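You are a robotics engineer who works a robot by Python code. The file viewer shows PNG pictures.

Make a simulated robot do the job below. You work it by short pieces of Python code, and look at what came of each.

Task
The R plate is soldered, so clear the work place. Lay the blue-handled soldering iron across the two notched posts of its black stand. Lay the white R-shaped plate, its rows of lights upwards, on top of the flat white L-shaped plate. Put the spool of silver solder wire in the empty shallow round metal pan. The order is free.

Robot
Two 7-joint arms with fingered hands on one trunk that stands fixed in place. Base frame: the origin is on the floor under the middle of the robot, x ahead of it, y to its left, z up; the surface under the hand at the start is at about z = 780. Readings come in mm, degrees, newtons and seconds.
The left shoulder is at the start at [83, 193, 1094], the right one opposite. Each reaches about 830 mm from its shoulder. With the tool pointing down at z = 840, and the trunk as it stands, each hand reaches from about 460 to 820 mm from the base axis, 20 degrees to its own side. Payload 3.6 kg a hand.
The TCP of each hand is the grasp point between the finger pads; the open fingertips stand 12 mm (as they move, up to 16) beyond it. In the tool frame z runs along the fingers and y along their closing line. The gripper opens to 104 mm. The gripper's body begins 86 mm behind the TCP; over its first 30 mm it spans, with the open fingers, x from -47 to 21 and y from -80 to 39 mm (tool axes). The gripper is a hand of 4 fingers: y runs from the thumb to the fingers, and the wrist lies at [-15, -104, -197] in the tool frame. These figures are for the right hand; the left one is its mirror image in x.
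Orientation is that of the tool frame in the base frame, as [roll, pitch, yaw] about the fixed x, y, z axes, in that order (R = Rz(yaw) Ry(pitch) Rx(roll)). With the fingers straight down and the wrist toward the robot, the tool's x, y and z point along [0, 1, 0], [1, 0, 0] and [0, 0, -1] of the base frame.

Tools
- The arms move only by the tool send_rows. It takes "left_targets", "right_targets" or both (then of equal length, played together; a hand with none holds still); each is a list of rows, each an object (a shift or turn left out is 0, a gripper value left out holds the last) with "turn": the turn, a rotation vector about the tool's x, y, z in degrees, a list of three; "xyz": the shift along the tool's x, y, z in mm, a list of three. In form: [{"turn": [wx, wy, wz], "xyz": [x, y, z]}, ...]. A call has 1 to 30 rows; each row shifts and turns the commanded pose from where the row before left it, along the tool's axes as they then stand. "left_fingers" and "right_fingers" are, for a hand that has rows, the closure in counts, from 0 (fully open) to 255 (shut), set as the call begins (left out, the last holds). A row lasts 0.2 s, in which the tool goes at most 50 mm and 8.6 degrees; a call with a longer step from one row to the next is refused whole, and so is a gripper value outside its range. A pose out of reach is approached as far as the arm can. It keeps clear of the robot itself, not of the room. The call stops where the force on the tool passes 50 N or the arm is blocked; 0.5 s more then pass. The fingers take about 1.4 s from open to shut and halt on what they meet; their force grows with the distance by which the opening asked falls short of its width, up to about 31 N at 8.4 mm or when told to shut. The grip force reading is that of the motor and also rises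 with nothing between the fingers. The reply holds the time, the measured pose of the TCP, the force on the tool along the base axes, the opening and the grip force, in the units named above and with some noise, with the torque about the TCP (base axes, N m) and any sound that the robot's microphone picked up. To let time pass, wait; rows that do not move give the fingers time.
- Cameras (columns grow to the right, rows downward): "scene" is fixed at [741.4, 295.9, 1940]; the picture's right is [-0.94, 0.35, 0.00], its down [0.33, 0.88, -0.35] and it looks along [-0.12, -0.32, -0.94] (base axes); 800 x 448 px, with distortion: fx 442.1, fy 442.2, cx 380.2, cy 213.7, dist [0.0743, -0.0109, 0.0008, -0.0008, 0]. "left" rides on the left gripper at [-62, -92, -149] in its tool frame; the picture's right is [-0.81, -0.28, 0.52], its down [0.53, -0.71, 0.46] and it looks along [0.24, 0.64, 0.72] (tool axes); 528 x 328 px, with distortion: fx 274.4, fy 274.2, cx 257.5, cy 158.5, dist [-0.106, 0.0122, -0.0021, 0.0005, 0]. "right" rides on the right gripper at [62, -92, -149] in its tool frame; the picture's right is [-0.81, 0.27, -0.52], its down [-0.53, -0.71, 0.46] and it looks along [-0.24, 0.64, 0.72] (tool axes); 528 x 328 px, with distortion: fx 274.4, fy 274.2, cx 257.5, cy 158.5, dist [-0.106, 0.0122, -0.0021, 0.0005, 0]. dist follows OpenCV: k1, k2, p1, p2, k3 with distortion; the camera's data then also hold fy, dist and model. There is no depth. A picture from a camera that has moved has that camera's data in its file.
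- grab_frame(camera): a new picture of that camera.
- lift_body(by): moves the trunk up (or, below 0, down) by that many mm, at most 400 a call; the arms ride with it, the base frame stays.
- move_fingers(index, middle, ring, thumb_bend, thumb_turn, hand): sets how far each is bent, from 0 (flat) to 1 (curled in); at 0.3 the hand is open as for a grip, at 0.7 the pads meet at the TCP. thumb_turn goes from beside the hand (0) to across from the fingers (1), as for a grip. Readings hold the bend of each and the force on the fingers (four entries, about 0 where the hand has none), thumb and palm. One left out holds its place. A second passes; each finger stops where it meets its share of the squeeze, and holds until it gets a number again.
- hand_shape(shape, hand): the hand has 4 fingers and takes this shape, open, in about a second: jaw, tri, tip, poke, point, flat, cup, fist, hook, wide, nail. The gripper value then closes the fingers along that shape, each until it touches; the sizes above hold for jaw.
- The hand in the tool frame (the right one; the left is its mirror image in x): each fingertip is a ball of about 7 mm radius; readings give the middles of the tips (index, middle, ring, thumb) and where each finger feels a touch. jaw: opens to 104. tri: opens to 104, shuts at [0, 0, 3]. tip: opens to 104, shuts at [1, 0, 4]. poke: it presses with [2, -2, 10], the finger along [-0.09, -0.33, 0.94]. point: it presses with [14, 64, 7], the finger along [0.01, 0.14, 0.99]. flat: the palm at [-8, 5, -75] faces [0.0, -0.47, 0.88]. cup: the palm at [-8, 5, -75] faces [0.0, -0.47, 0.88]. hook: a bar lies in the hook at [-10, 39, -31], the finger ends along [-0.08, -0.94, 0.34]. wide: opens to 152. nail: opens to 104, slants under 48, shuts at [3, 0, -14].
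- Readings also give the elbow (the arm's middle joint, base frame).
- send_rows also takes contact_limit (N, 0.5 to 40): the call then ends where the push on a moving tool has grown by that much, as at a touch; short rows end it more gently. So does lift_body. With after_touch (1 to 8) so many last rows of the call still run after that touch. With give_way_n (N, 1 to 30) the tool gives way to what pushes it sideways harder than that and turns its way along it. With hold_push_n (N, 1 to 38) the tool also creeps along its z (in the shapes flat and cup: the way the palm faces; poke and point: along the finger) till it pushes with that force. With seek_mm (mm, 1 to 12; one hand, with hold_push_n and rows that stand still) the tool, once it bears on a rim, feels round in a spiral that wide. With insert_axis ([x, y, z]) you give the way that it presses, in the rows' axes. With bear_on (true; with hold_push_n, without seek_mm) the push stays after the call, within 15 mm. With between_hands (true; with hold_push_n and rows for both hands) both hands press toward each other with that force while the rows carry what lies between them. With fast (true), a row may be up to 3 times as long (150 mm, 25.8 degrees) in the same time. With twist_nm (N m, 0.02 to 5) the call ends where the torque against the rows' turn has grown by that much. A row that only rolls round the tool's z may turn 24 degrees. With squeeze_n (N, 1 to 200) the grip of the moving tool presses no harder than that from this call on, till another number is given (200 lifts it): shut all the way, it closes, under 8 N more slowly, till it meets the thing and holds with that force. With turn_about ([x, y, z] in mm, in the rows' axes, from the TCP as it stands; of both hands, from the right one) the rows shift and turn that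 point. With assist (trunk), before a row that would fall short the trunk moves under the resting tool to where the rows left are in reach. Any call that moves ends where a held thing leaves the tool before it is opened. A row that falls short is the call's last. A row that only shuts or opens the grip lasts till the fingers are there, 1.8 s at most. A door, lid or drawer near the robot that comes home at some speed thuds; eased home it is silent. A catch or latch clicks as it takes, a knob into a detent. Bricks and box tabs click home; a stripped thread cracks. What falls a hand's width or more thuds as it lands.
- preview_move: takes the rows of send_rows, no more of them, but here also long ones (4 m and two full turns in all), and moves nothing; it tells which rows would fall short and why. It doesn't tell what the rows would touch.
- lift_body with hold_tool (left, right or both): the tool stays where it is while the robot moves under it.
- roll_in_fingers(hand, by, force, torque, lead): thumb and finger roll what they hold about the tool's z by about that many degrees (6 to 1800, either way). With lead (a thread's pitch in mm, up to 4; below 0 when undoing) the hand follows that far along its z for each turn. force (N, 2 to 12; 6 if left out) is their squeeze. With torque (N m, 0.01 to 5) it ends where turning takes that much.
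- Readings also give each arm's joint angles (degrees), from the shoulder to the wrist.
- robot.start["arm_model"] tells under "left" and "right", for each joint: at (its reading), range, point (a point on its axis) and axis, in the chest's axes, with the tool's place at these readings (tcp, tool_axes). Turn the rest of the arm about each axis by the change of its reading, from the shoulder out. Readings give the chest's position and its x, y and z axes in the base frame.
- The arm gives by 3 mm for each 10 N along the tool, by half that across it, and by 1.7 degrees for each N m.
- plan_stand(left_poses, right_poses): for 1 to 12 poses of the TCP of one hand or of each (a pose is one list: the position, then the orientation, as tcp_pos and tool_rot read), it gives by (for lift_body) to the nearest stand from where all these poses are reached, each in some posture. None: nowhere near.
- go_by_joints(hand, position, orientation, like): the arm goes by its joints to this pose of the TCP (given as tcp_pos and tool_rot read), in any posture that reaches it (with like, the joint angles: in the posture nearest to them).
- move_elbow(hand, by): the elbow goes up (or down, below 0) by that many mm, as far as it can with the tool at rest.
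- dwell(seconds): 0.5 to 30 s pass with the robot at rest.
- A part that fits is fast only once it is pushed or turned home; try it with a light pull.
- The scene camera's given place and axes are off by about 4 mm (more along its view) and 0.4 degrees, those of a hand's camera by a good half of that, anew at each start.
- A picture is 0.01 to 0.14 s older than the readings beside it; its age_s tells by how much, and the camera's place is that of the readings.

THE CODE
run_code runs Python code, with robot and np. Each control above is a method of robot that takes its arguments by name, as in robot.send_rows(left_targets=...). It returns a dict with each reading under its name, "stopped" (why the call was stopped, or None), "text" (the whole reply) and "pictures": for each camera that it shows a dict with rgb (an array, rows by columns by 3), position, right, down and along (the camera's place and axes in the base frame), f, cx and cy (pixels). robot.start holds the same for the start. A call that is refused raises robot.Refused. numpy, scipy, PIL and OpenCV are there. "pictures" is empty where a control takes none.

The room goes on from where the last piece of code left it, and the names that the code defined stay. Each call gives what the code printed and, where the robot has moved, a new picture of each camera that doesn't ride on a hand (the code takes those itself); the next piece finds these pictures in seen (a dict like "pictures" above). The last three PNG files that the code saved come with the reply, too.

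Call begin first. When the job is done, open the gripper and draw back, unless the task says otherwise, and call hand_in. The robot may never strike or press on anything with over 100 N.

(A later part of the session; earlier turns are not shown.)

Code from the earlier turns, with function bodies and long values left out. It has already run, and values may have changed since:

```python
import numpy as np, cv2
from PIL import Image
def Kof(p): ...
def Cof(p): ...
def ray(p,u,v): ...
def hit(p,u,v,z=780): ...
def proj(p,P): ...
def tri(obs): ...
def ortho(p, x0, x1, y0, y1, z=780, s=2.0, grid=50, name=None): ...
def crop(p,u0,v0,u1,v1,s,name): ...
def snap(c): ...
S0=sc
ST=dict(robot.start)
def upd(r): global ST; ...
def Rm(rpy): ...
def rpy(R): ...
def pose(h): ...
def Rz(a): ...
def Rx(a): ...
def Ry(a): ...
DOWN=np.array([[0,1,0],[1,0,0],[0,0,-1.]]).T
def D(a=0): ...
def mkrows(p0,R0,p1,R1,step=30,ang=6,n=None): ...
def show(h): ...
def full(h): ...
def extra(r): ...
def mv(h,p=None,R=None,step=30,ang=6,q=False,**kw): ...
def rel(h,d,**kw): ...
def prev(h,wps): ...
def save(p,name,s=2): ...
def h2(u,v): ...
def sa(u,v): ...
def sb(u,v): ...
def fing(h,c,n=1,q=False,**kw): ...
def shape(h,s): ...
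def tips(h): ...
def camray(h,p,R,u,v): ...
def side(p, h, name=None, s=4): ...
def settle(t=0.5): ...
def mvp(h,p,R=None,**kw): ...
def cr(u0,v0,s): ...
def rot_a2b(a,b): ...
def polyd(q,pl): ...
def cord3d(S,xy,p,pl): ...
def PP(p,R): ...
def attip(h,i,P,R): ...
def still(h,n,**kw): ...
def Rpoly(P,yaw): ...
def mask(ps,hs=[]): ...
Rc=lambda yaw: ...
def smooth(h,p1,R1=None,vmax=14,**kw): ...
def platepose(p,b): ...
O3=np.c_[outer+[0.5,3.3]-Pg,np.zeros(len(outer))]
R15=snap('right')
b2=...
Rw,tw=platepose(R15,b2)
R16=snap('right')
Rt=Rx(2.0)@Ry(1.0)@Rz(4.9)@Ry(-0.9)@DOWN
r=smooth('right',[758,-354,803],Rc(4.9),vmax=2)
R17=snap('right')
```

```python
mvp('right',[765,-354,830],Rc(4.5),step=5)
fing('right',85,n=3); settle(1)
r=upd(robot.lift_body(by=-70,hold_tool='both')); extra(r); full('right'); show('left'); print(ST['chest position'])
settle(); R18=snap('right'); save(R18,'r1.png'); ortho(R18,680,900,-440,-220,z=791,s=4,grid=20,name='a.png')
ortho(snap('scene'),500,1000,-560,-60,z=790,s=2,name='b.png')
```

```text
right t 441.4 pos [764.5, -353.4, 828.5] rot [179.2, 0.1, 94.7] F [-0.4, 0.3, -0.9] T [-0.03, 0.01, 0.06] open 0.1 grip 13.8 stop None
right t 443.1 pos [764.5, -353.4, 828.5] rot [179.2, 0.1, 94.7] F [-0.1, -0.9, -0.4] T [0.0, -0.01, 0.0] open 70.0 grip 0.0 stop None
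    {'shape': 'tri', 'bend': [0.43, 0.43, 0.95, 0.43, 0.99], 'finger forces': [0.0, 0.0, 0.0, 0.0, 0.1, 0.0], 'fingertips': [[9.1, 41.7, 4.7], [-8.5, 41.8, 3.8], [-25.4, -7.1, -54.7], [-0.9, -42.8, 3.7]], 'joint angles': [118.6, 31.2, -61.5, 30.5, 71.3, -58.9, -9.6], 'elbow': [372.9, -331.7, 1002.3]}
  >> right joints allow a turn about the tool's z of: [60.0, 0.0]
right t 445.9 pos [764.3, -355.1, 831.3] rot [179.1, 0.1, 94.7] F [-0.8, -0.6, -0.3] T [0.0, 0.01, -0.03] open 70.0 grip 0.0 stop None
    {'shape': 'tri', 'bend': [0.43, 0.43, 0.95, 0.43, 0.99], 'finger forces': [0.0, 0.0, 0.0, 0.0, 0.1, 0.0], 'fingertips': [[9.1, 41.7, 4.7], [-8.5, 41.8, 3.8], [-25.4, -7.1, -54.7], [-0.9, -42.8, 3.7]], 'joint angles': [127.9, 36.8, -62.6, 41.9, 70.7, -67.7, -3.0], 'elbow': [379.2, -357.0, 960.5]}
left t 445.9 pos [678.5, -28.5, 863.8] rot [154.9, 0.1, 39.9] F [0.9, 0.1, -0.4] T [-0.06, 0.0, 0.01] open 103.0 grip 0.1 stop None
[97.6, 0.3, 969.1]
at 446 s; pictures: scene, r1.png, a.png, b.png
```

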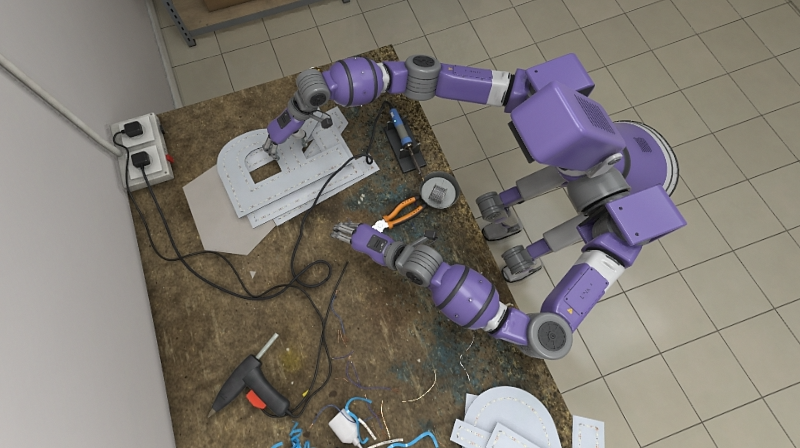

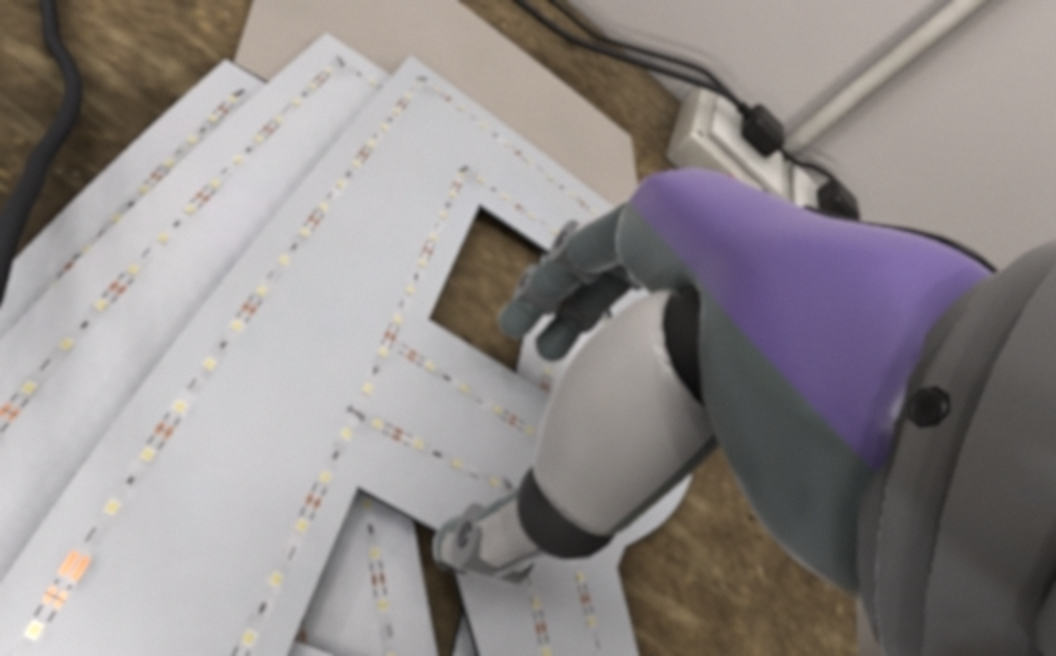

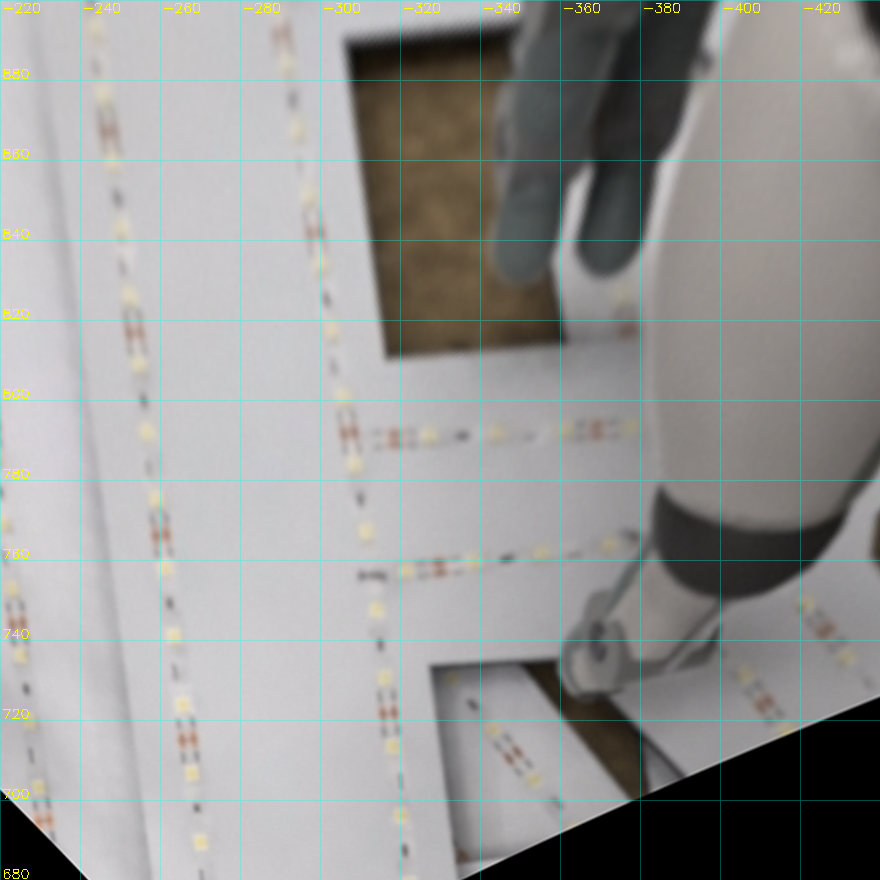

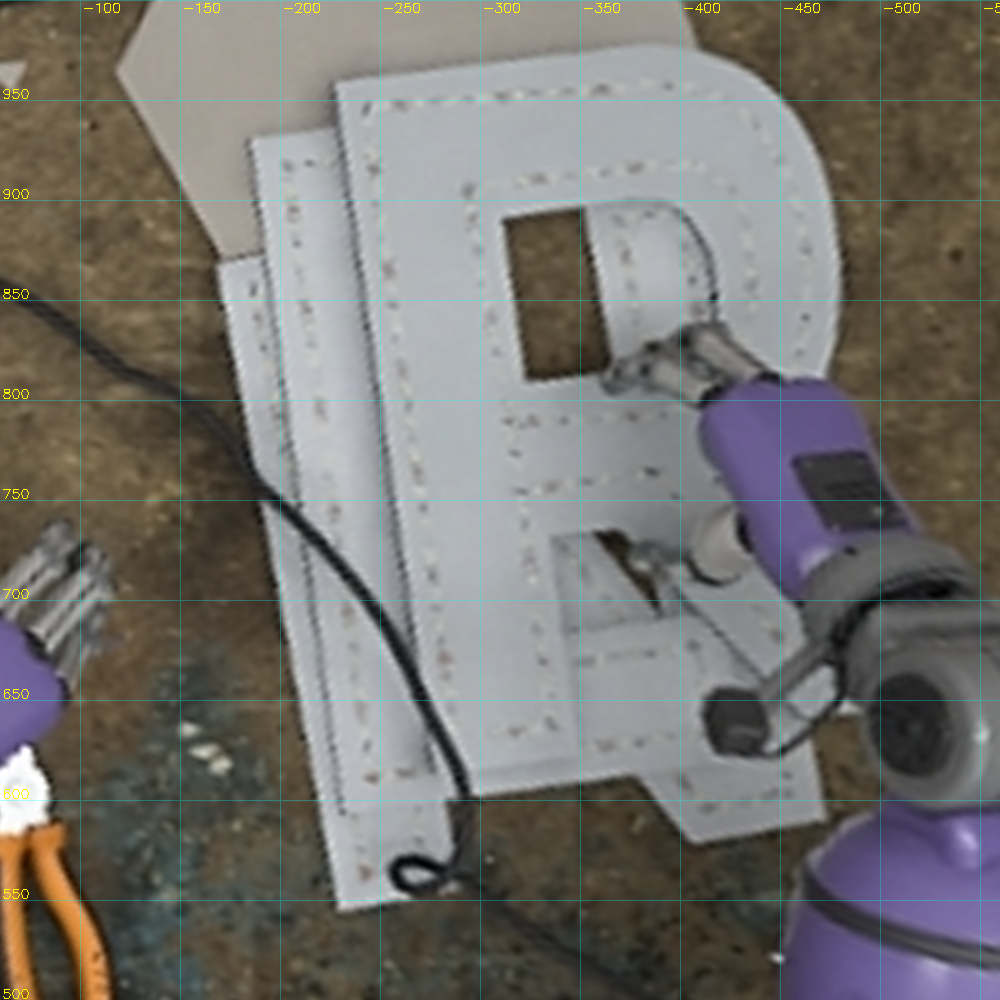

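```python
fing('right',92,n=3)
Rt=Rx(2.0)@Ry(1.0)@Rz(4.4)@Ry(-0.4)@DOWN
mvp('right',[775,-351,810],Rt,step=5)
mvp('right',[775,-351,796],Rt,step=1.2,contact_limit=2.5); full('right'); print(tips('right'))
still('right',4,hold_push_n=3)
save(snap('right'),'r1.png'); crop(snap('left'),260,30,420,130,7,'a.png')
```

```text
right t 447.2 pos [765.5, -354.8, 829.5] rot [179.2, 0.1, 94.7] F [-0.2, 1.0, -0.5] T [-0.01, 0.0, 0.01] open 66.8 grip 0.0 stop None
    {'shape': 'tri', 'bend': [0.44, 0.44, 0.95, 0.44, 0.99], 'finger forces': [0.0, 0.0, 0.0, 0.1, 0.0, 0.1], 'fingertips': [[9.2, 39.9, 4.2], [-8.5, 41.1, 4.4], [-25.4, -7.1, -54.7], [0.0, -40.5, 3.8]], 'joint angles': [127.8, 36.7, -62.6, 41.8, 70.7, -67.7, -3.1], 'elbow': [377.9, -359.0, 959.4]}
  >> right joints allow a turn about the tool's z of: [70.0, -10.0]
right t 449.7 pos [773.1, -348.3, 808.9] rot [-179.7, -2.3, 94.1] F [0.3, 0.2, 0.3] T [-0.01, 0.0, -0.01] open 66.8 grip 0.1 stop None
STOP stopped in row 11 (right hand): the force on the tool changed by as much as was asked; the commanded pose now lies on the row's line, as far along as the tool got
  >> right joints allow a turn about the tool's z of: [60.0, 0.0] | stopped in row 11 (right hand): the force on the tool changed by as much as was asked; the commanded pose now lies on the row's line, as far along as the tool got
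right t 453.3 pos [774.8, -352.2, 801.3] rot [-179.7, -2.2, 94.6] F [0.3, 0.3, 1.1] T [-0.01, 0.01, 0.01] open 64.3 grip 0.1 stop None
right t 453.3 pos [774.8, -352.2, 801.3] rot [-179.7, -2.2, 94.6] F [0.3, 0.3, 1.1] T [-0.01, 0.01, 0.01] open 64.3 grip 0.1 stop None
    {'shape': 'tri', 'bend': [0.44, 0.44, 0.95, 0.47, 0.99], 'finger forces': [0.0, 0.2, 0.0, 0.0, 0.7, 0.1], 'fingertips': [[9.2, 39.9, 4.2], [-8.8, 40.5, 4.2], [-25.4, -7.1, -54.7], [-0.2, -41.2, 2.3]], 'joint angles': [127.2, 31.4, -60.8, 30.0, 72.4, -65.2, -9.5], 'elbow': [390.4, -335.1, 956.0]}
[[ 813.8 -339.7  797.2]
 [ 815.8 -357.6  796.6]
 [ 770.2 -380.1  855. ]
 [ 733.7 -355.6  799.2]]
right t 454.2 pos [776.6, -351.8, 801.4] rot [-179.6, -2.1, 94.5] F [0.9, 0.8, 4.1] T [-0.03, 0.13, -0.01] open 67.1 grip 0.1 stop None
    {'shape': 'tri', 'bend': [0.44, 0.44, 0.95, 0.44, 0.99], 'finger forces': [0.1, 0.2, 0.0, 0.0, 3.3, 0.0], 'fingertips': [[9.2, 39.9, 4.2], [-8.8, 40.5, 4.2], [-25.4, -7.1, -54.7], [-0.7, -41.4, 2.6]], 'joint angles': [127.2, 31.2, -60.8, 29.6, 72.3, -65.1, -9.7], 'elbow': [393.7, -333.0, 953.9]}
  >> right joints allow a turn about the tool's z of: [60.0, 0.0]
at 454 s; pictures: scene, r1.png, a.png
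```

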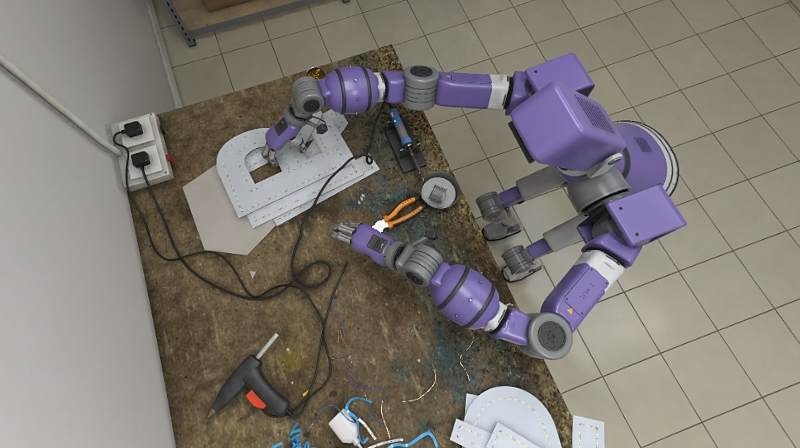

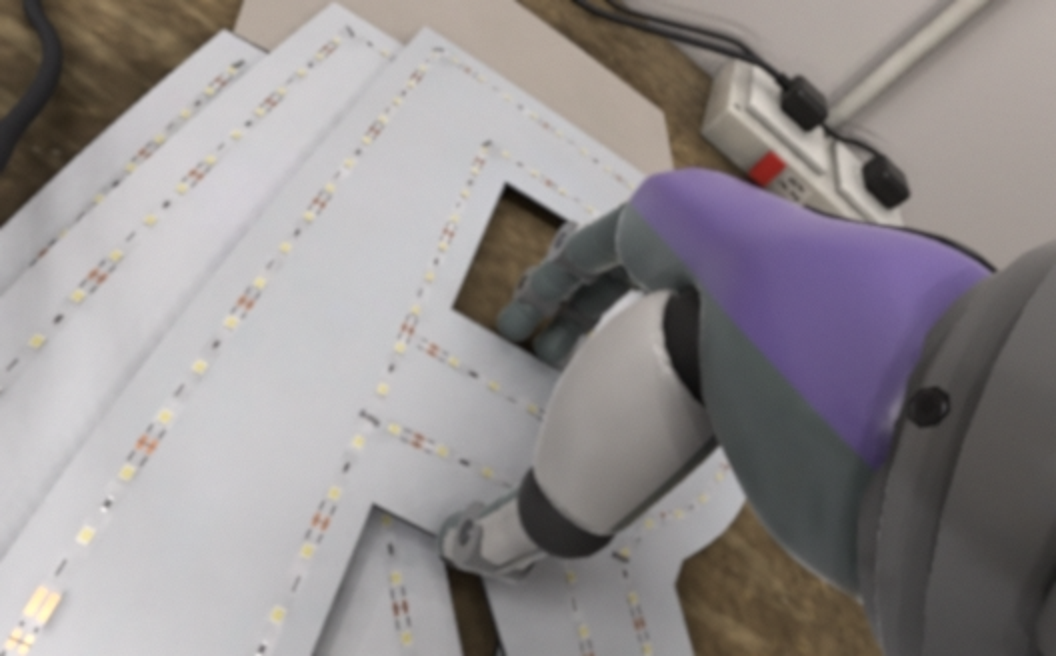

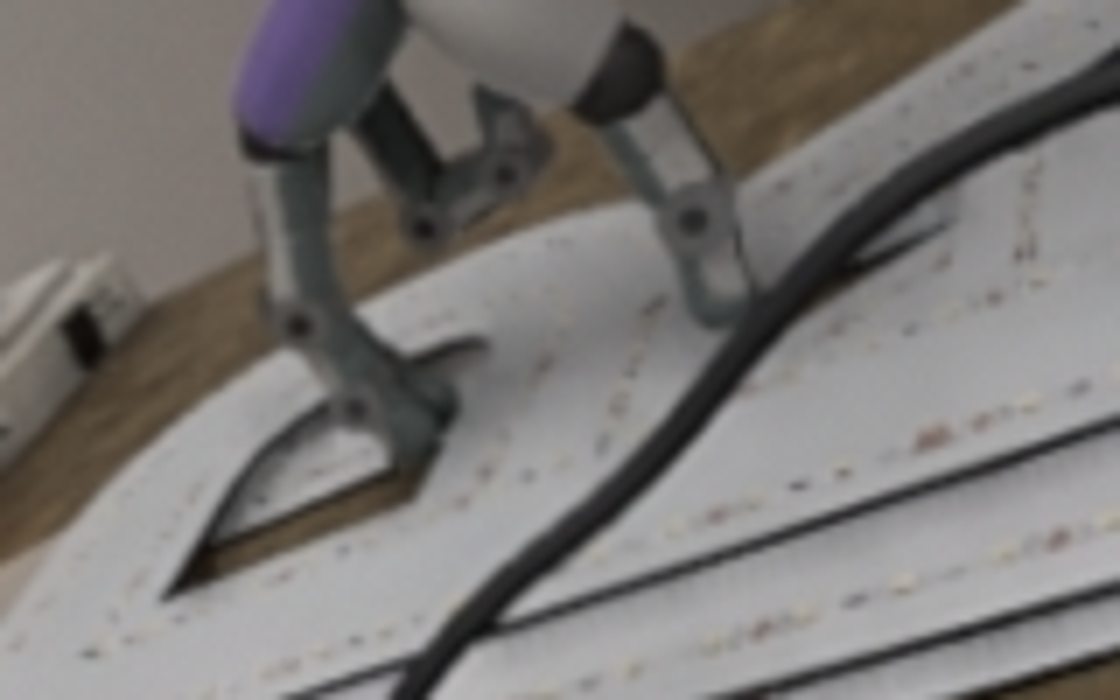

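```python
Rf=Rz(4.5)@Ry(0.5)@DOWN
p0,R_=pose('right'); mv('right',p0+[-0.5,1.5,0],Rf,ang=0.7)
still('right',4,hold_push_n=3.5)
still('right',8,hold_push_n=3.5,right_fingers=255,squeeze_n=10)
settle(1); full('right')
save(snap('right'),'r1.png'); crop(snap('left'),260,30,420,130,7,'a.png')
```

```text
right t 455.4 pos [776.9, -351.2, 799.5] rot [-179.3, 0.3, 94.5] F [1.1, -0.4, 3.1] T [-0.02, 0.09, 0.04] open 67.0 grip 0.0 stop None
  >> right joints allow a turn about the tool's z of: [60.0, -10.0]
right t 456.4 pos [777.0, -351.6, 799.2] rot [-179.3, 0.3, 94.6] F [-1.1, -1.2, 3.2] T [-0.01, 0.04, 0.05] open 66.7 grip 0.1 stop None
    {'shape': 'tri', 'bend': [0.44, 0.44, 0.95, 0.45, 0.99], 'finger forces': [0.0, 0.5, 0.0, 0.0, 2.7, 0.0], 'fingertips': [[8.9, 41.9, 4.2], [-8.8, 40.5, 4.2], [-25.4, -7.1, -54.7], [-0.7, -41.4, 2.6]], 'joint angles': [127.0, 31.7, -62.0, 32.5, 70.2, -65.3, -7.5], 'elbow': [390.6, -335.2, 954.5]}
  >> right joints allow a turn about the tool's z of: [60.0, -10.0]
right t 458.5 pos [775.9, -351.8, 801.3] rot [-179.4, 0.2, 94.3] F [-0.6, 0.0, 3.9] T [-0.01, -0.03, -0.03] open 58.3 grip 10.1 stop None
    {'shape': 'tri', 'bend': [0.48, 0.46, 1.0, 0.48, 1.0], 'finger forces': [4.5, 4.5, 0.0, 0.0, 9.0, 0.1], 'fingertips': [[9.1, 35.3, 4.2], [-8.0, 38.7, 3.5], [-25.5, -6.1, -64.3], [0.2, -37.3, 3.0]], 'joint angles': [126.9, 31.8, -61.9, 32.7, 70.2, -65.1, -7.4], 'elbow': [393.1, -335.9, 952.1]}
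  >> right joints allow a turn about the tool's z of: [60.0, -10.0]
right t 459.5 pos [775.9, -351.8, 801.3] rot [-179.4, 0.2, 94.3] F [-1.0, 0.0, 3.7] T [0.01, -0.02, -0.05] open 58.3 grip 9.9 stop None
    {'shape': 'tri', 'bend': [0.48, 0.46, 1.0, 0.48, 1.0], 'finger forces': [4.6, 4.5, 0.0, 0.1, 9.0, 0.0], 'fingertips': [[9.1, 35.3, 4.2], [-8.0, 38.7, 3.5], [-24.9, -3.7, -64.8], [0.2, -37.3, 3.0]], 'joint angles': [127.0, 31.8, -61.9, 32.6, 70.2, -65.2, -7.4], 'elbow': [393.1, -335.9, 952.1]}
at 460 s; pictures: scene, r1.png, a.png
```

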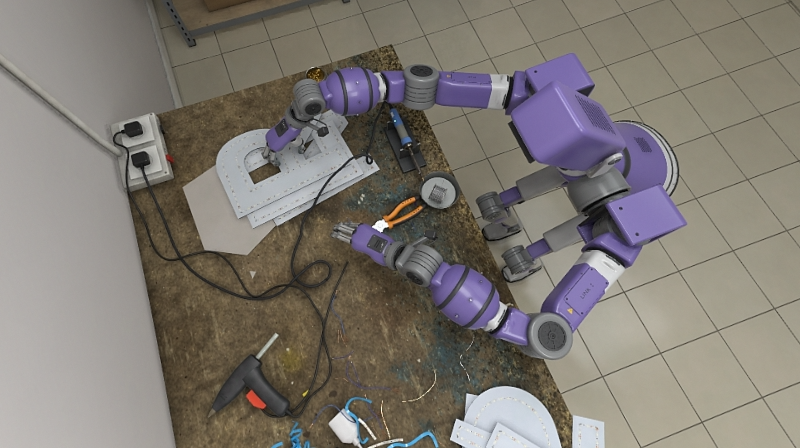

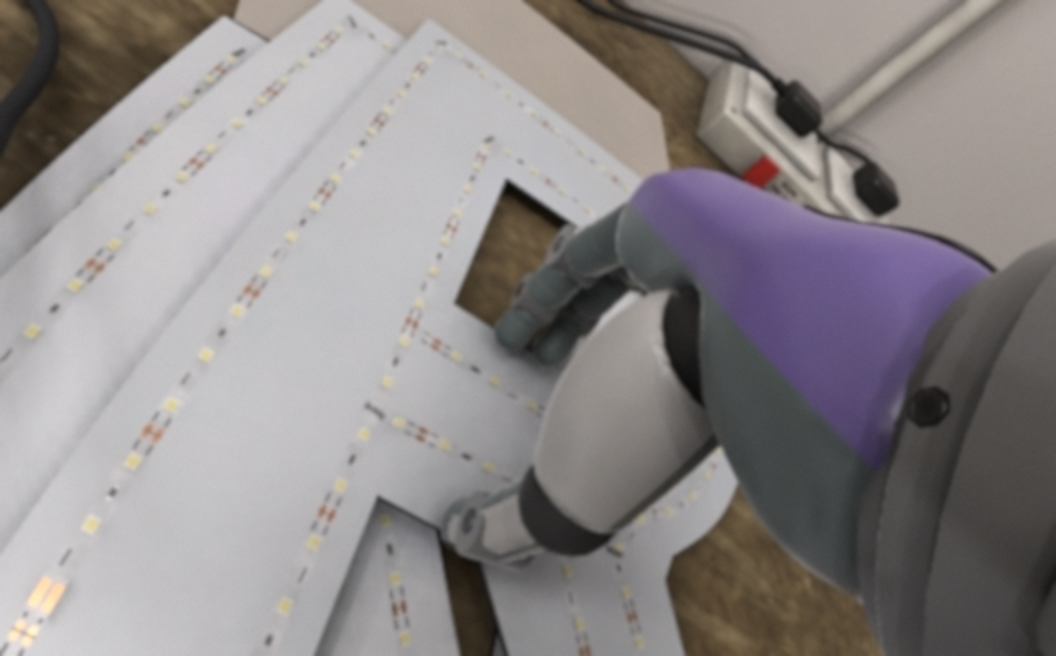

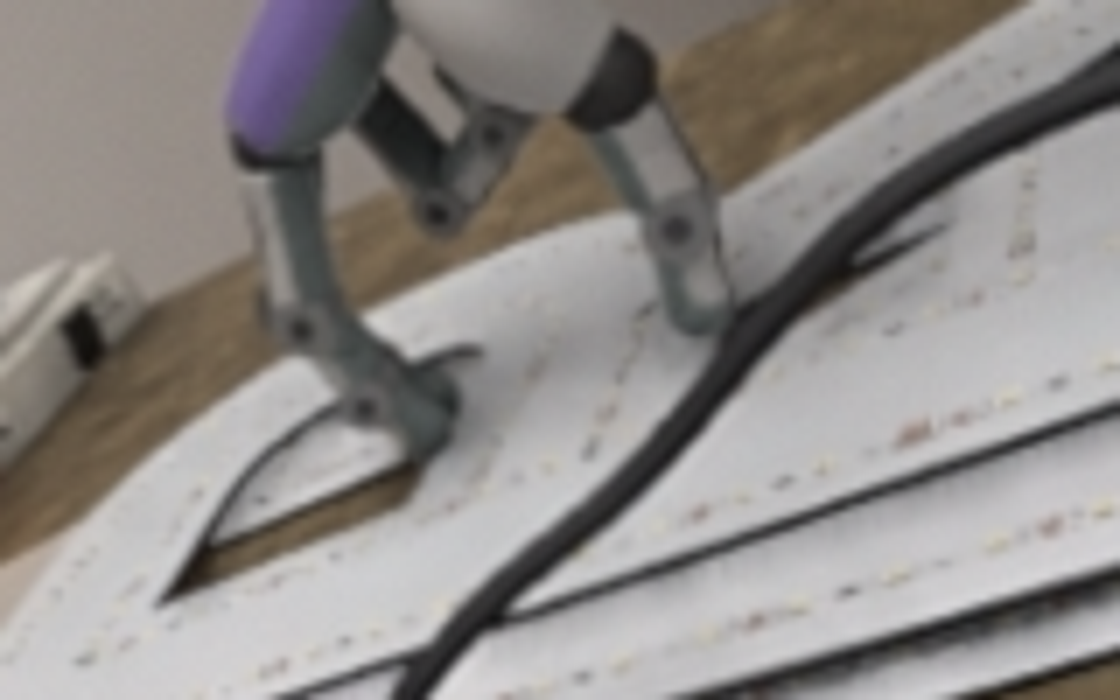

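```python
p0,R_=pose('right')
r=smooth('right',p0+[0,0,3.5],R_,vmax=1,squeeze_n=13)
if not r['stopped']:
    r=smooth('right',[763,-322,804],R_,vmax=3)
save(snap('right'),'r1.png'); crop(snap('left'),200,0,528,200,4,'a.png')
```

```text
right t 462.4 pos [776.0, -350.2, 804.4] rot [-179.2, 0.2, 94.5] F [-0.3, 0.2, -2.0] T [0.0, 0.03, 0.01] open 58.7 grip 12.6 stop None
    [4.4, 5.5, 0.0, 0.1, 10.6, 0.0]
right t 467.1 pos [762.7, -321.9, 804.4] rot [-179.6, 0.4, 94.5] F [0.0, -0.3, -1.2] T [0.02, 0.08, 0.02] open 58.7 grip 12.6 stop None
    [4.6, 5.6, 0.1, 0.0, 10.5, 0.1]
at 467 s; pictures: scene, r1.png, a.png
```

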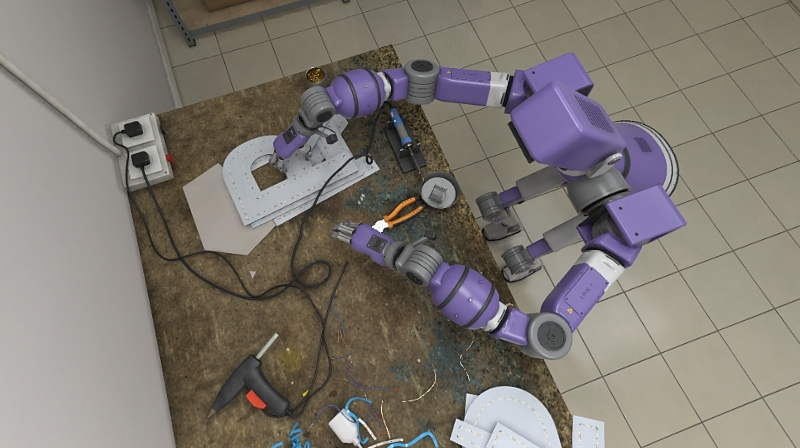

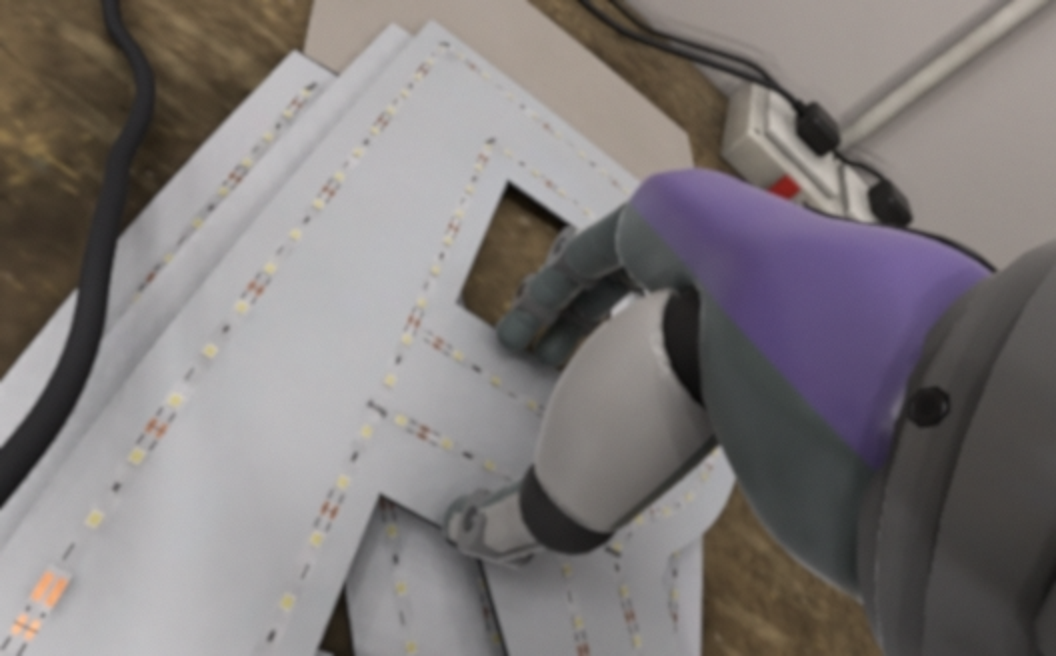

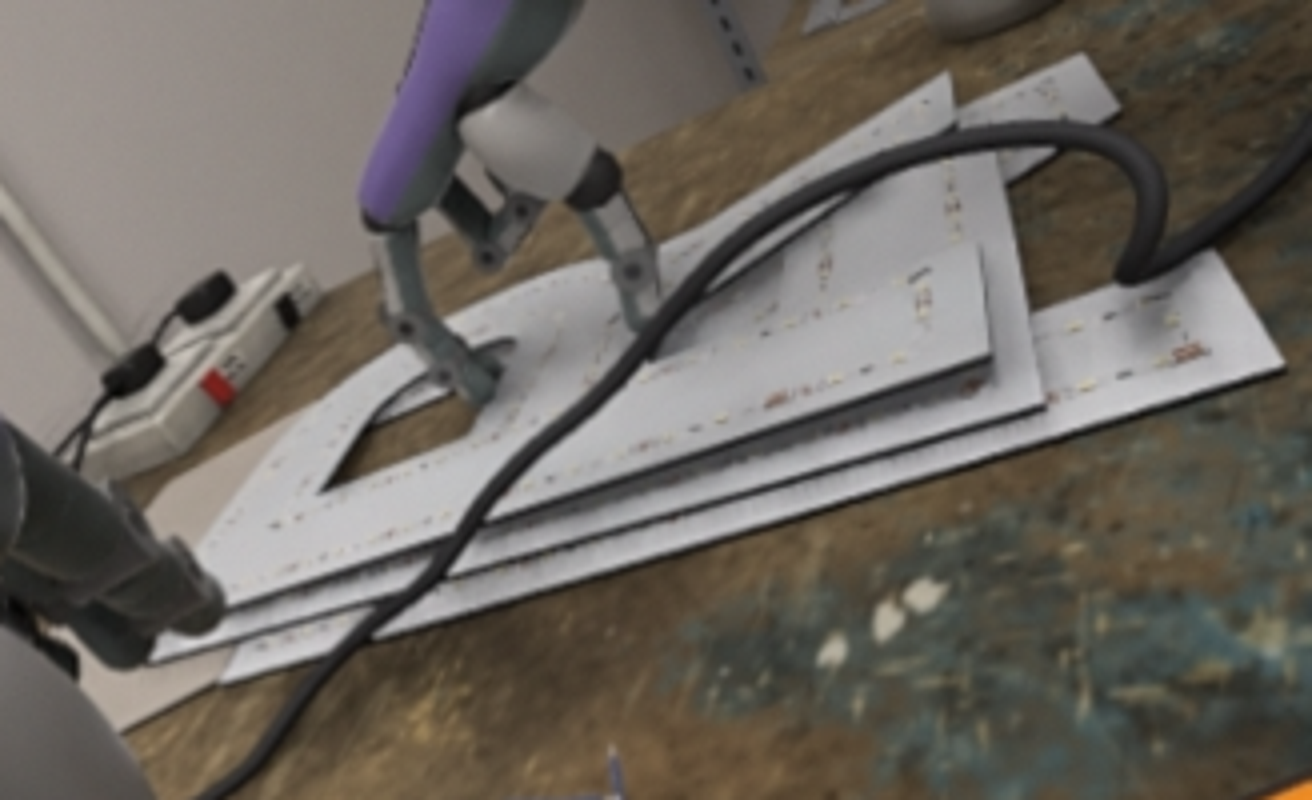

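```python
r=smooth('right',[750,-292,803.5],R_,vmax=3)
crop(snap('left'),200,0,528,200,4,'a.png')
if not r['stopped']:
    p0,R_=pose('right')
    mvp('right',p0+[0,0,-8],R_,step=1,contact_limit=3); full('right')
save(snap('right'),'r1.png'); crop(snap('left'),200,0,528,200,4,'b.png')
```

```text
>> right joints allow a turn about the tool's z of: [80.0, -30.0] | stopped in row 17 (right hand): the held thing left the tool; the commanded pose is now the measured one
right t 472.2 pos [751.5, -292.9, 805.6] rot [-179.5, 0.1, 94.3] F [-0.8, 0.2, 2.9] T [0.0, -0.02, 0.01] open 12.2 grip 0.0 stop None
    [1.4, 0.1, 0.0, 0.0, 1.3, 0.1]
at 472 s; pictures: scene, a.png, r1.png, b.png
```

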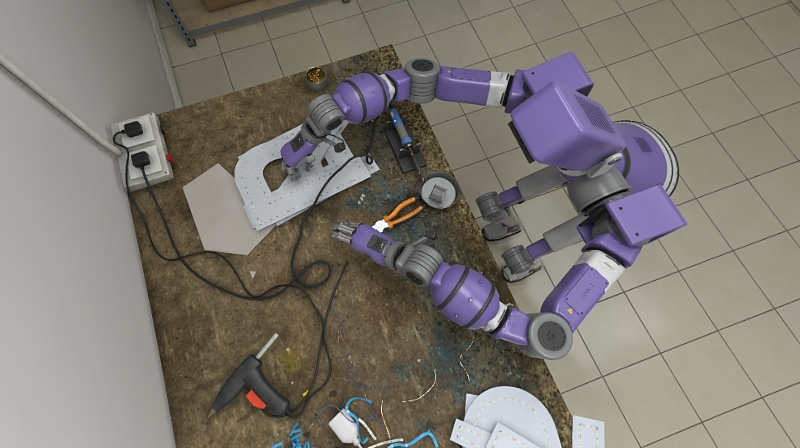

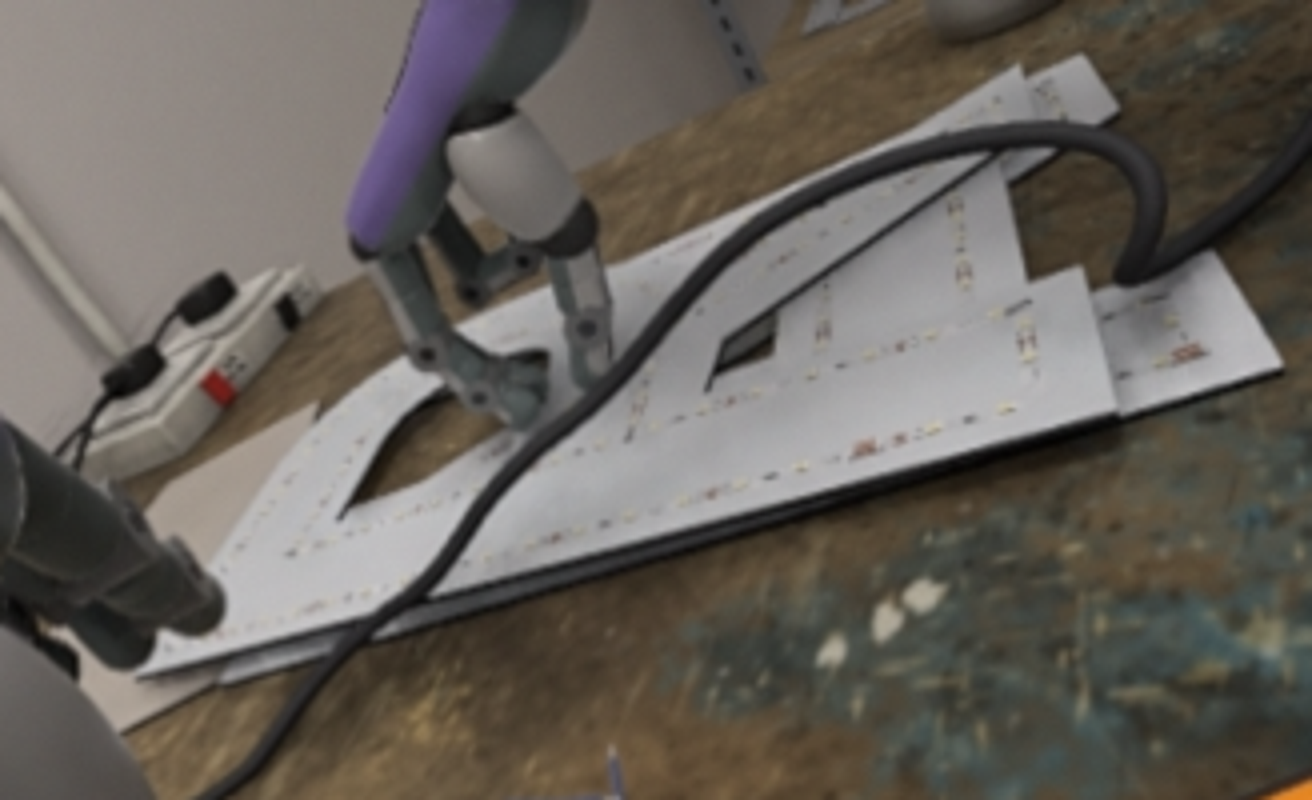

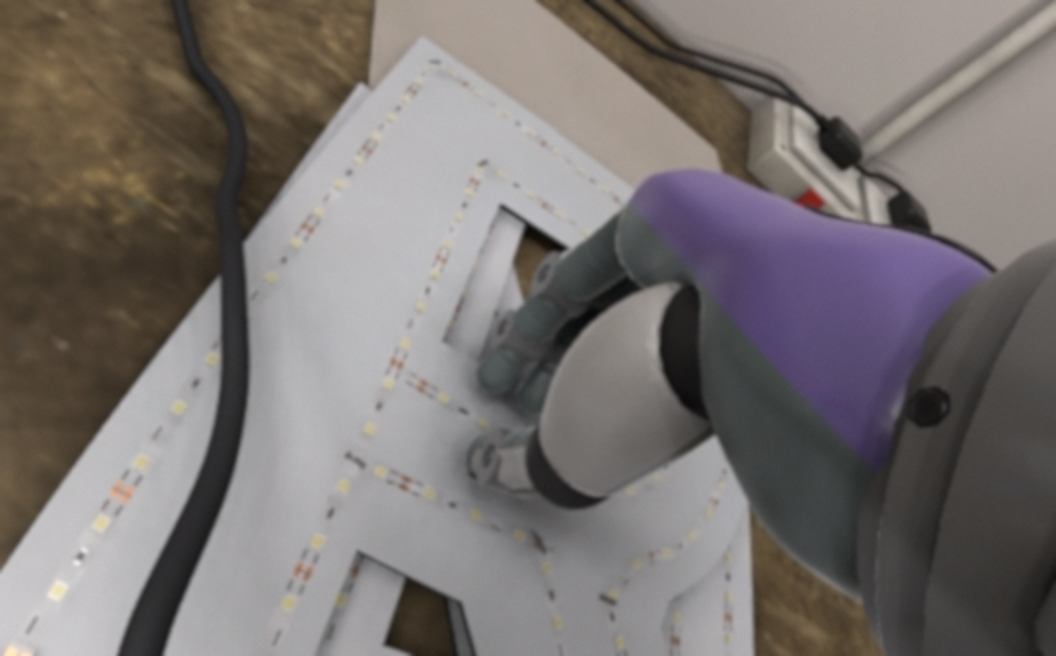

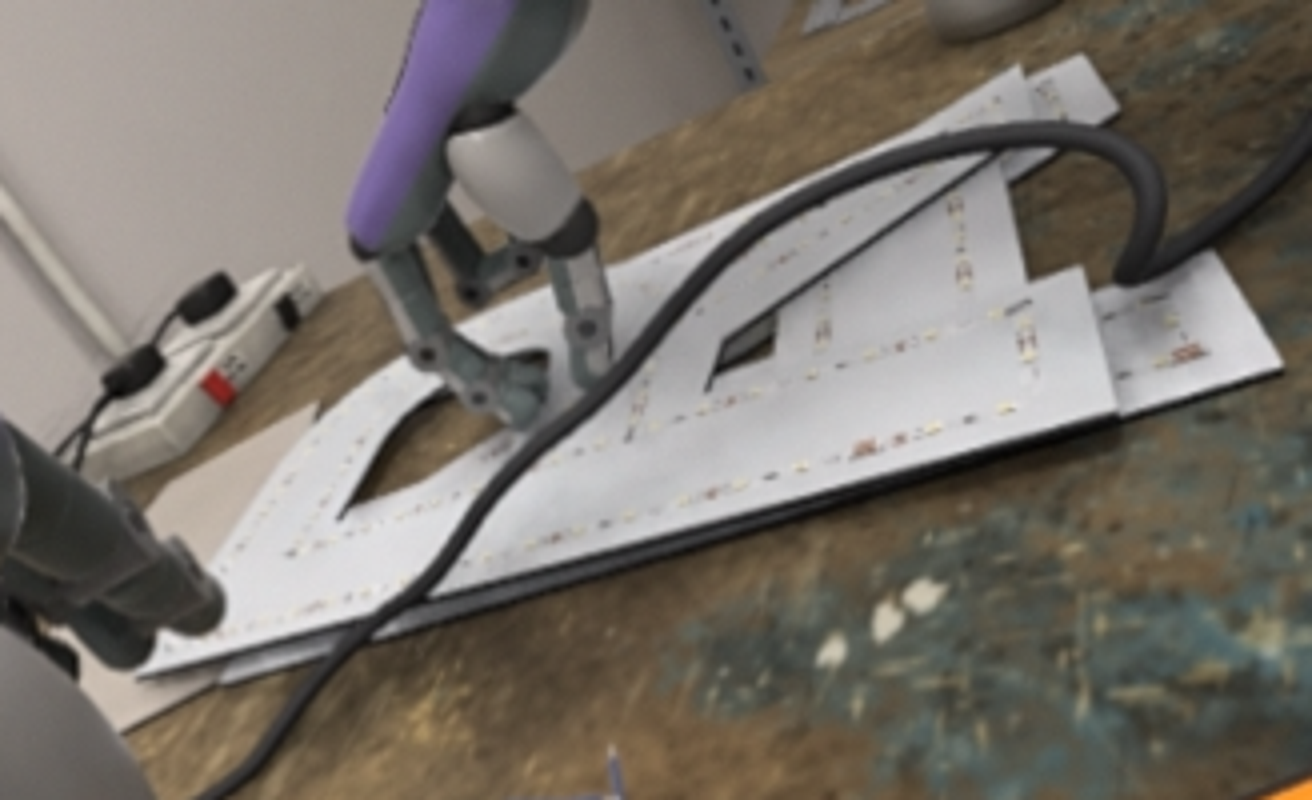

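```python
p0,R_=pose('right')
mvp('right',p0+[0,0,10],R_,step=2); mvp('right',p0+[0,-10,45],R_,step=8)
fing('right',60,n=2)
R19=snap('right'); save(R19,'r1.png')
mv('right',[700,-480,950],D(0),step=20)
settle(1); S11=snap('scene'); ortho(S11,500,1000,-560,-60,z=790,s=2,name='b.png'); L20=snap('left'); crop(L20,200,0,528,200,4,'a.png')
```

```text
right t 475.3 pos [752.3, -293.1, 812.2] rot [-179.4, 0.1, 94.3] F [0.1, 0.8, 0.0] T [0.02, 0.02, 0.02] open 0.1 grip 13.0 stop None
right t 477.7 pos [749.3, -302.9, 851.8] rot [-179.4, 0.1, 94.3] F [-0.2, 0.7, -0.1] T [0.01, 0.02, 0.01] open 0.1 grip 13.4 stop None
right t 478.8 pos [749.2, -302.9, 851.8] rot [-179.4, 0.1, 94.3] F [0.2, -0.6, -0.1] T [0.01, 0.02, 0.0] open 80.9 grip 0.1 stop None
    {'shape': 'tri', 'bend': [0.39, 0.39, 0.95, 0.39, 0.99], 'finger forces': [0.0, 0.1, 0.1, 0.1, 0.1, 0.0], 'fingertips': [[8.6, 47.2, 4.4], [-9.7, 47.0, 4.4], [-25.1, -7.6, -55.5], [-0.3, -48.4, 3.3]], 'joint angles': [127.4, 37.1, -60.9, 54.2, 65.8, -74.4, 8.5], 'elbow': [377.5, -362.6, 957.0]}
  >> right joints allow a turn about the tool's z of: [70.0, -30.0]
right t 481.5 pos [702.0, -479.3, 949.4] rot [179.9, -0.3, 90.0] F [-0.2, 0.4, -0.4] T [0.01, -0.01, 0.0] open 81.1 grip 0.1 stop None
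  >> right joints allow a turn about the tool's z of: [70.0, 0.0]
at 482 s; pictures: scene, r1.png, b.png, a.png
```

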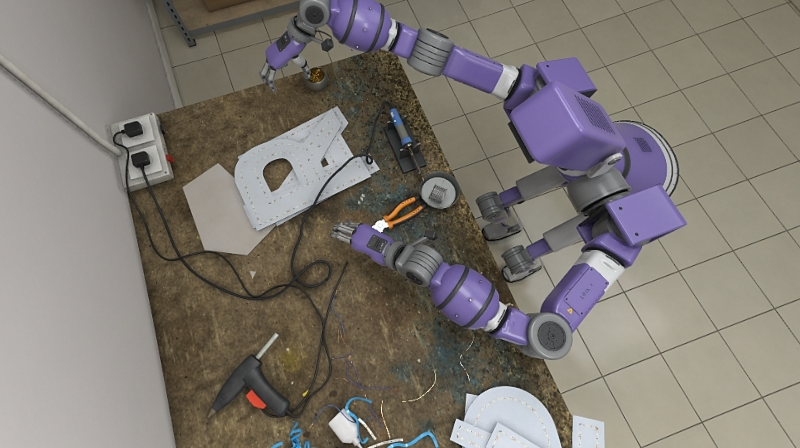

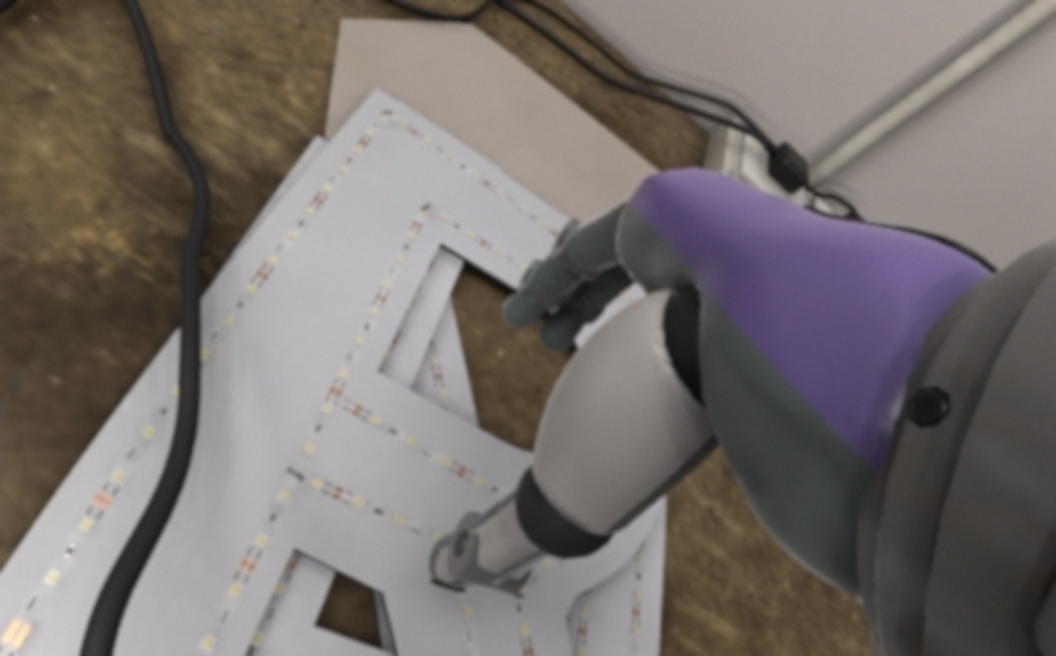

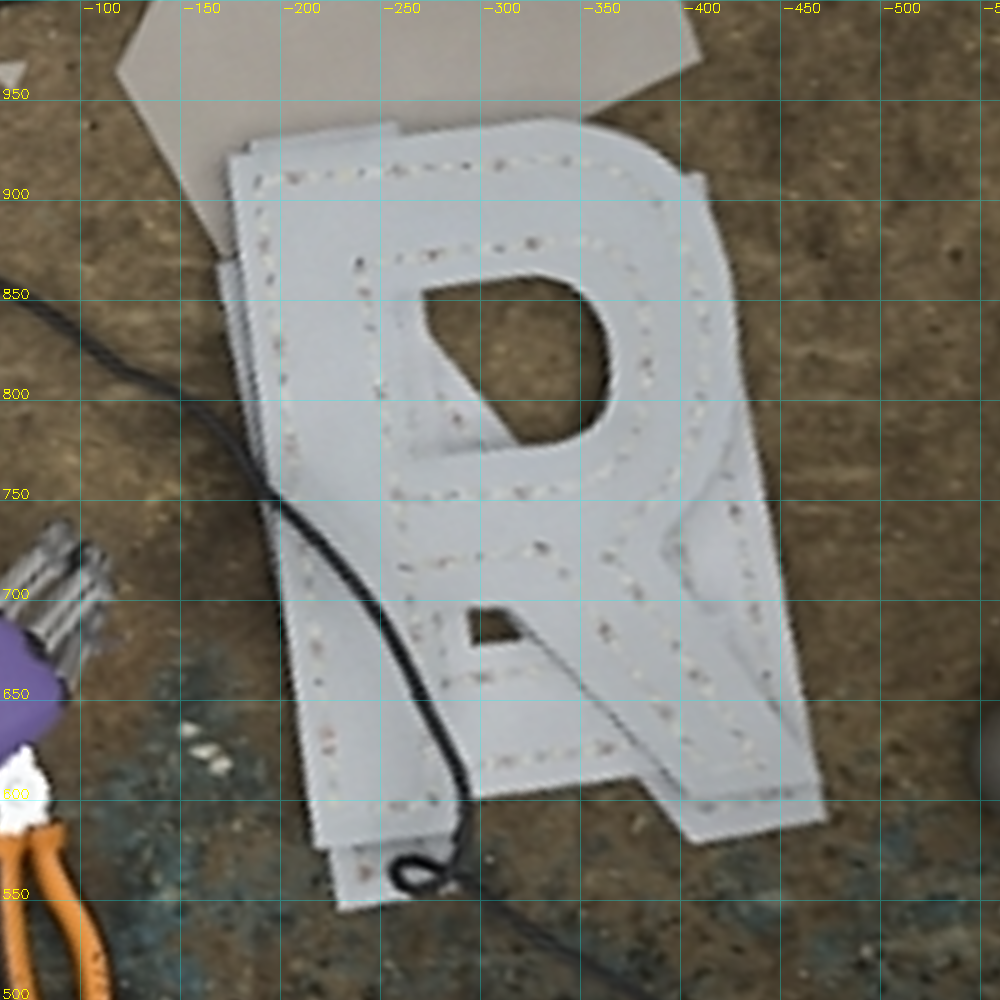

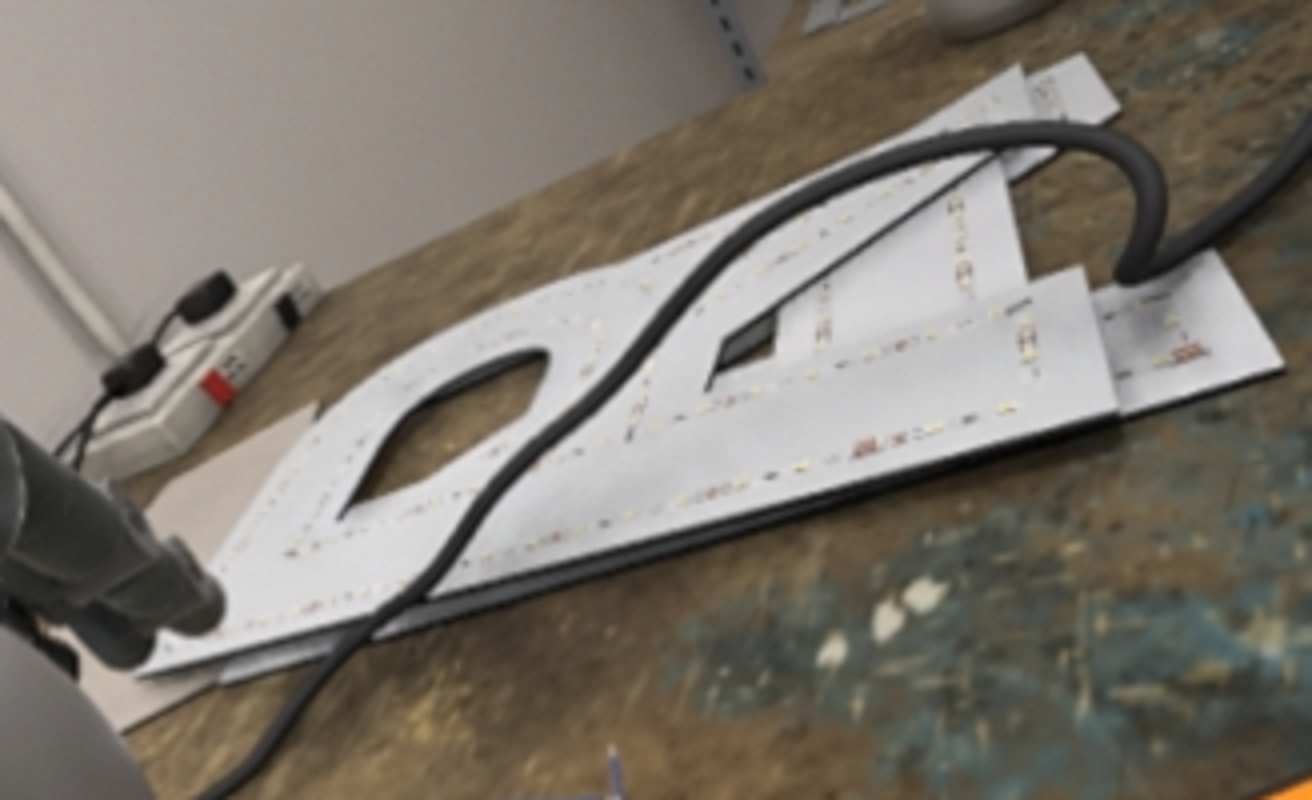

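```python
mv('left',[600,200,950],D(-35),step=20,q=True); mv('left',[540,440,950],D(-30),step=25)
mv('right',[600,-480,980],D(0),step=25)
settle(); S12=snap('scene')
a=ortho(S0,620,1100,-200,420,s=1.7,grid=50); b_=ortho(S12,620,1100,-200,420,s=1.7,grid=50)
Image.fromarray(np.vstack([a,b_])).save('a.png')
```

```text
left t 487.9 pos [540.2, 437.4, 948.0] rot [179.8, 0.0, 59.9] F [-0.5, -0.2, 0.6] T [0.0, -0.01, -0.02] open 103.0 grip 0.1 stop None
  >> left joints allow a turn about the tool's z of: [50.0, -110.0]
right t 489.3 pos [600.4, -479.8, 977.1] rot [179.9, 0.2, 89.9] F [0.5, -0.1, 0.1] T [0.03, 0.0, 0.0] open 81.1 grip 0.1 stop None
  >> right joints allow a turn about the tool's z of: [120.0, -40.0]
at 490 s; pictures: scene, a.png
```

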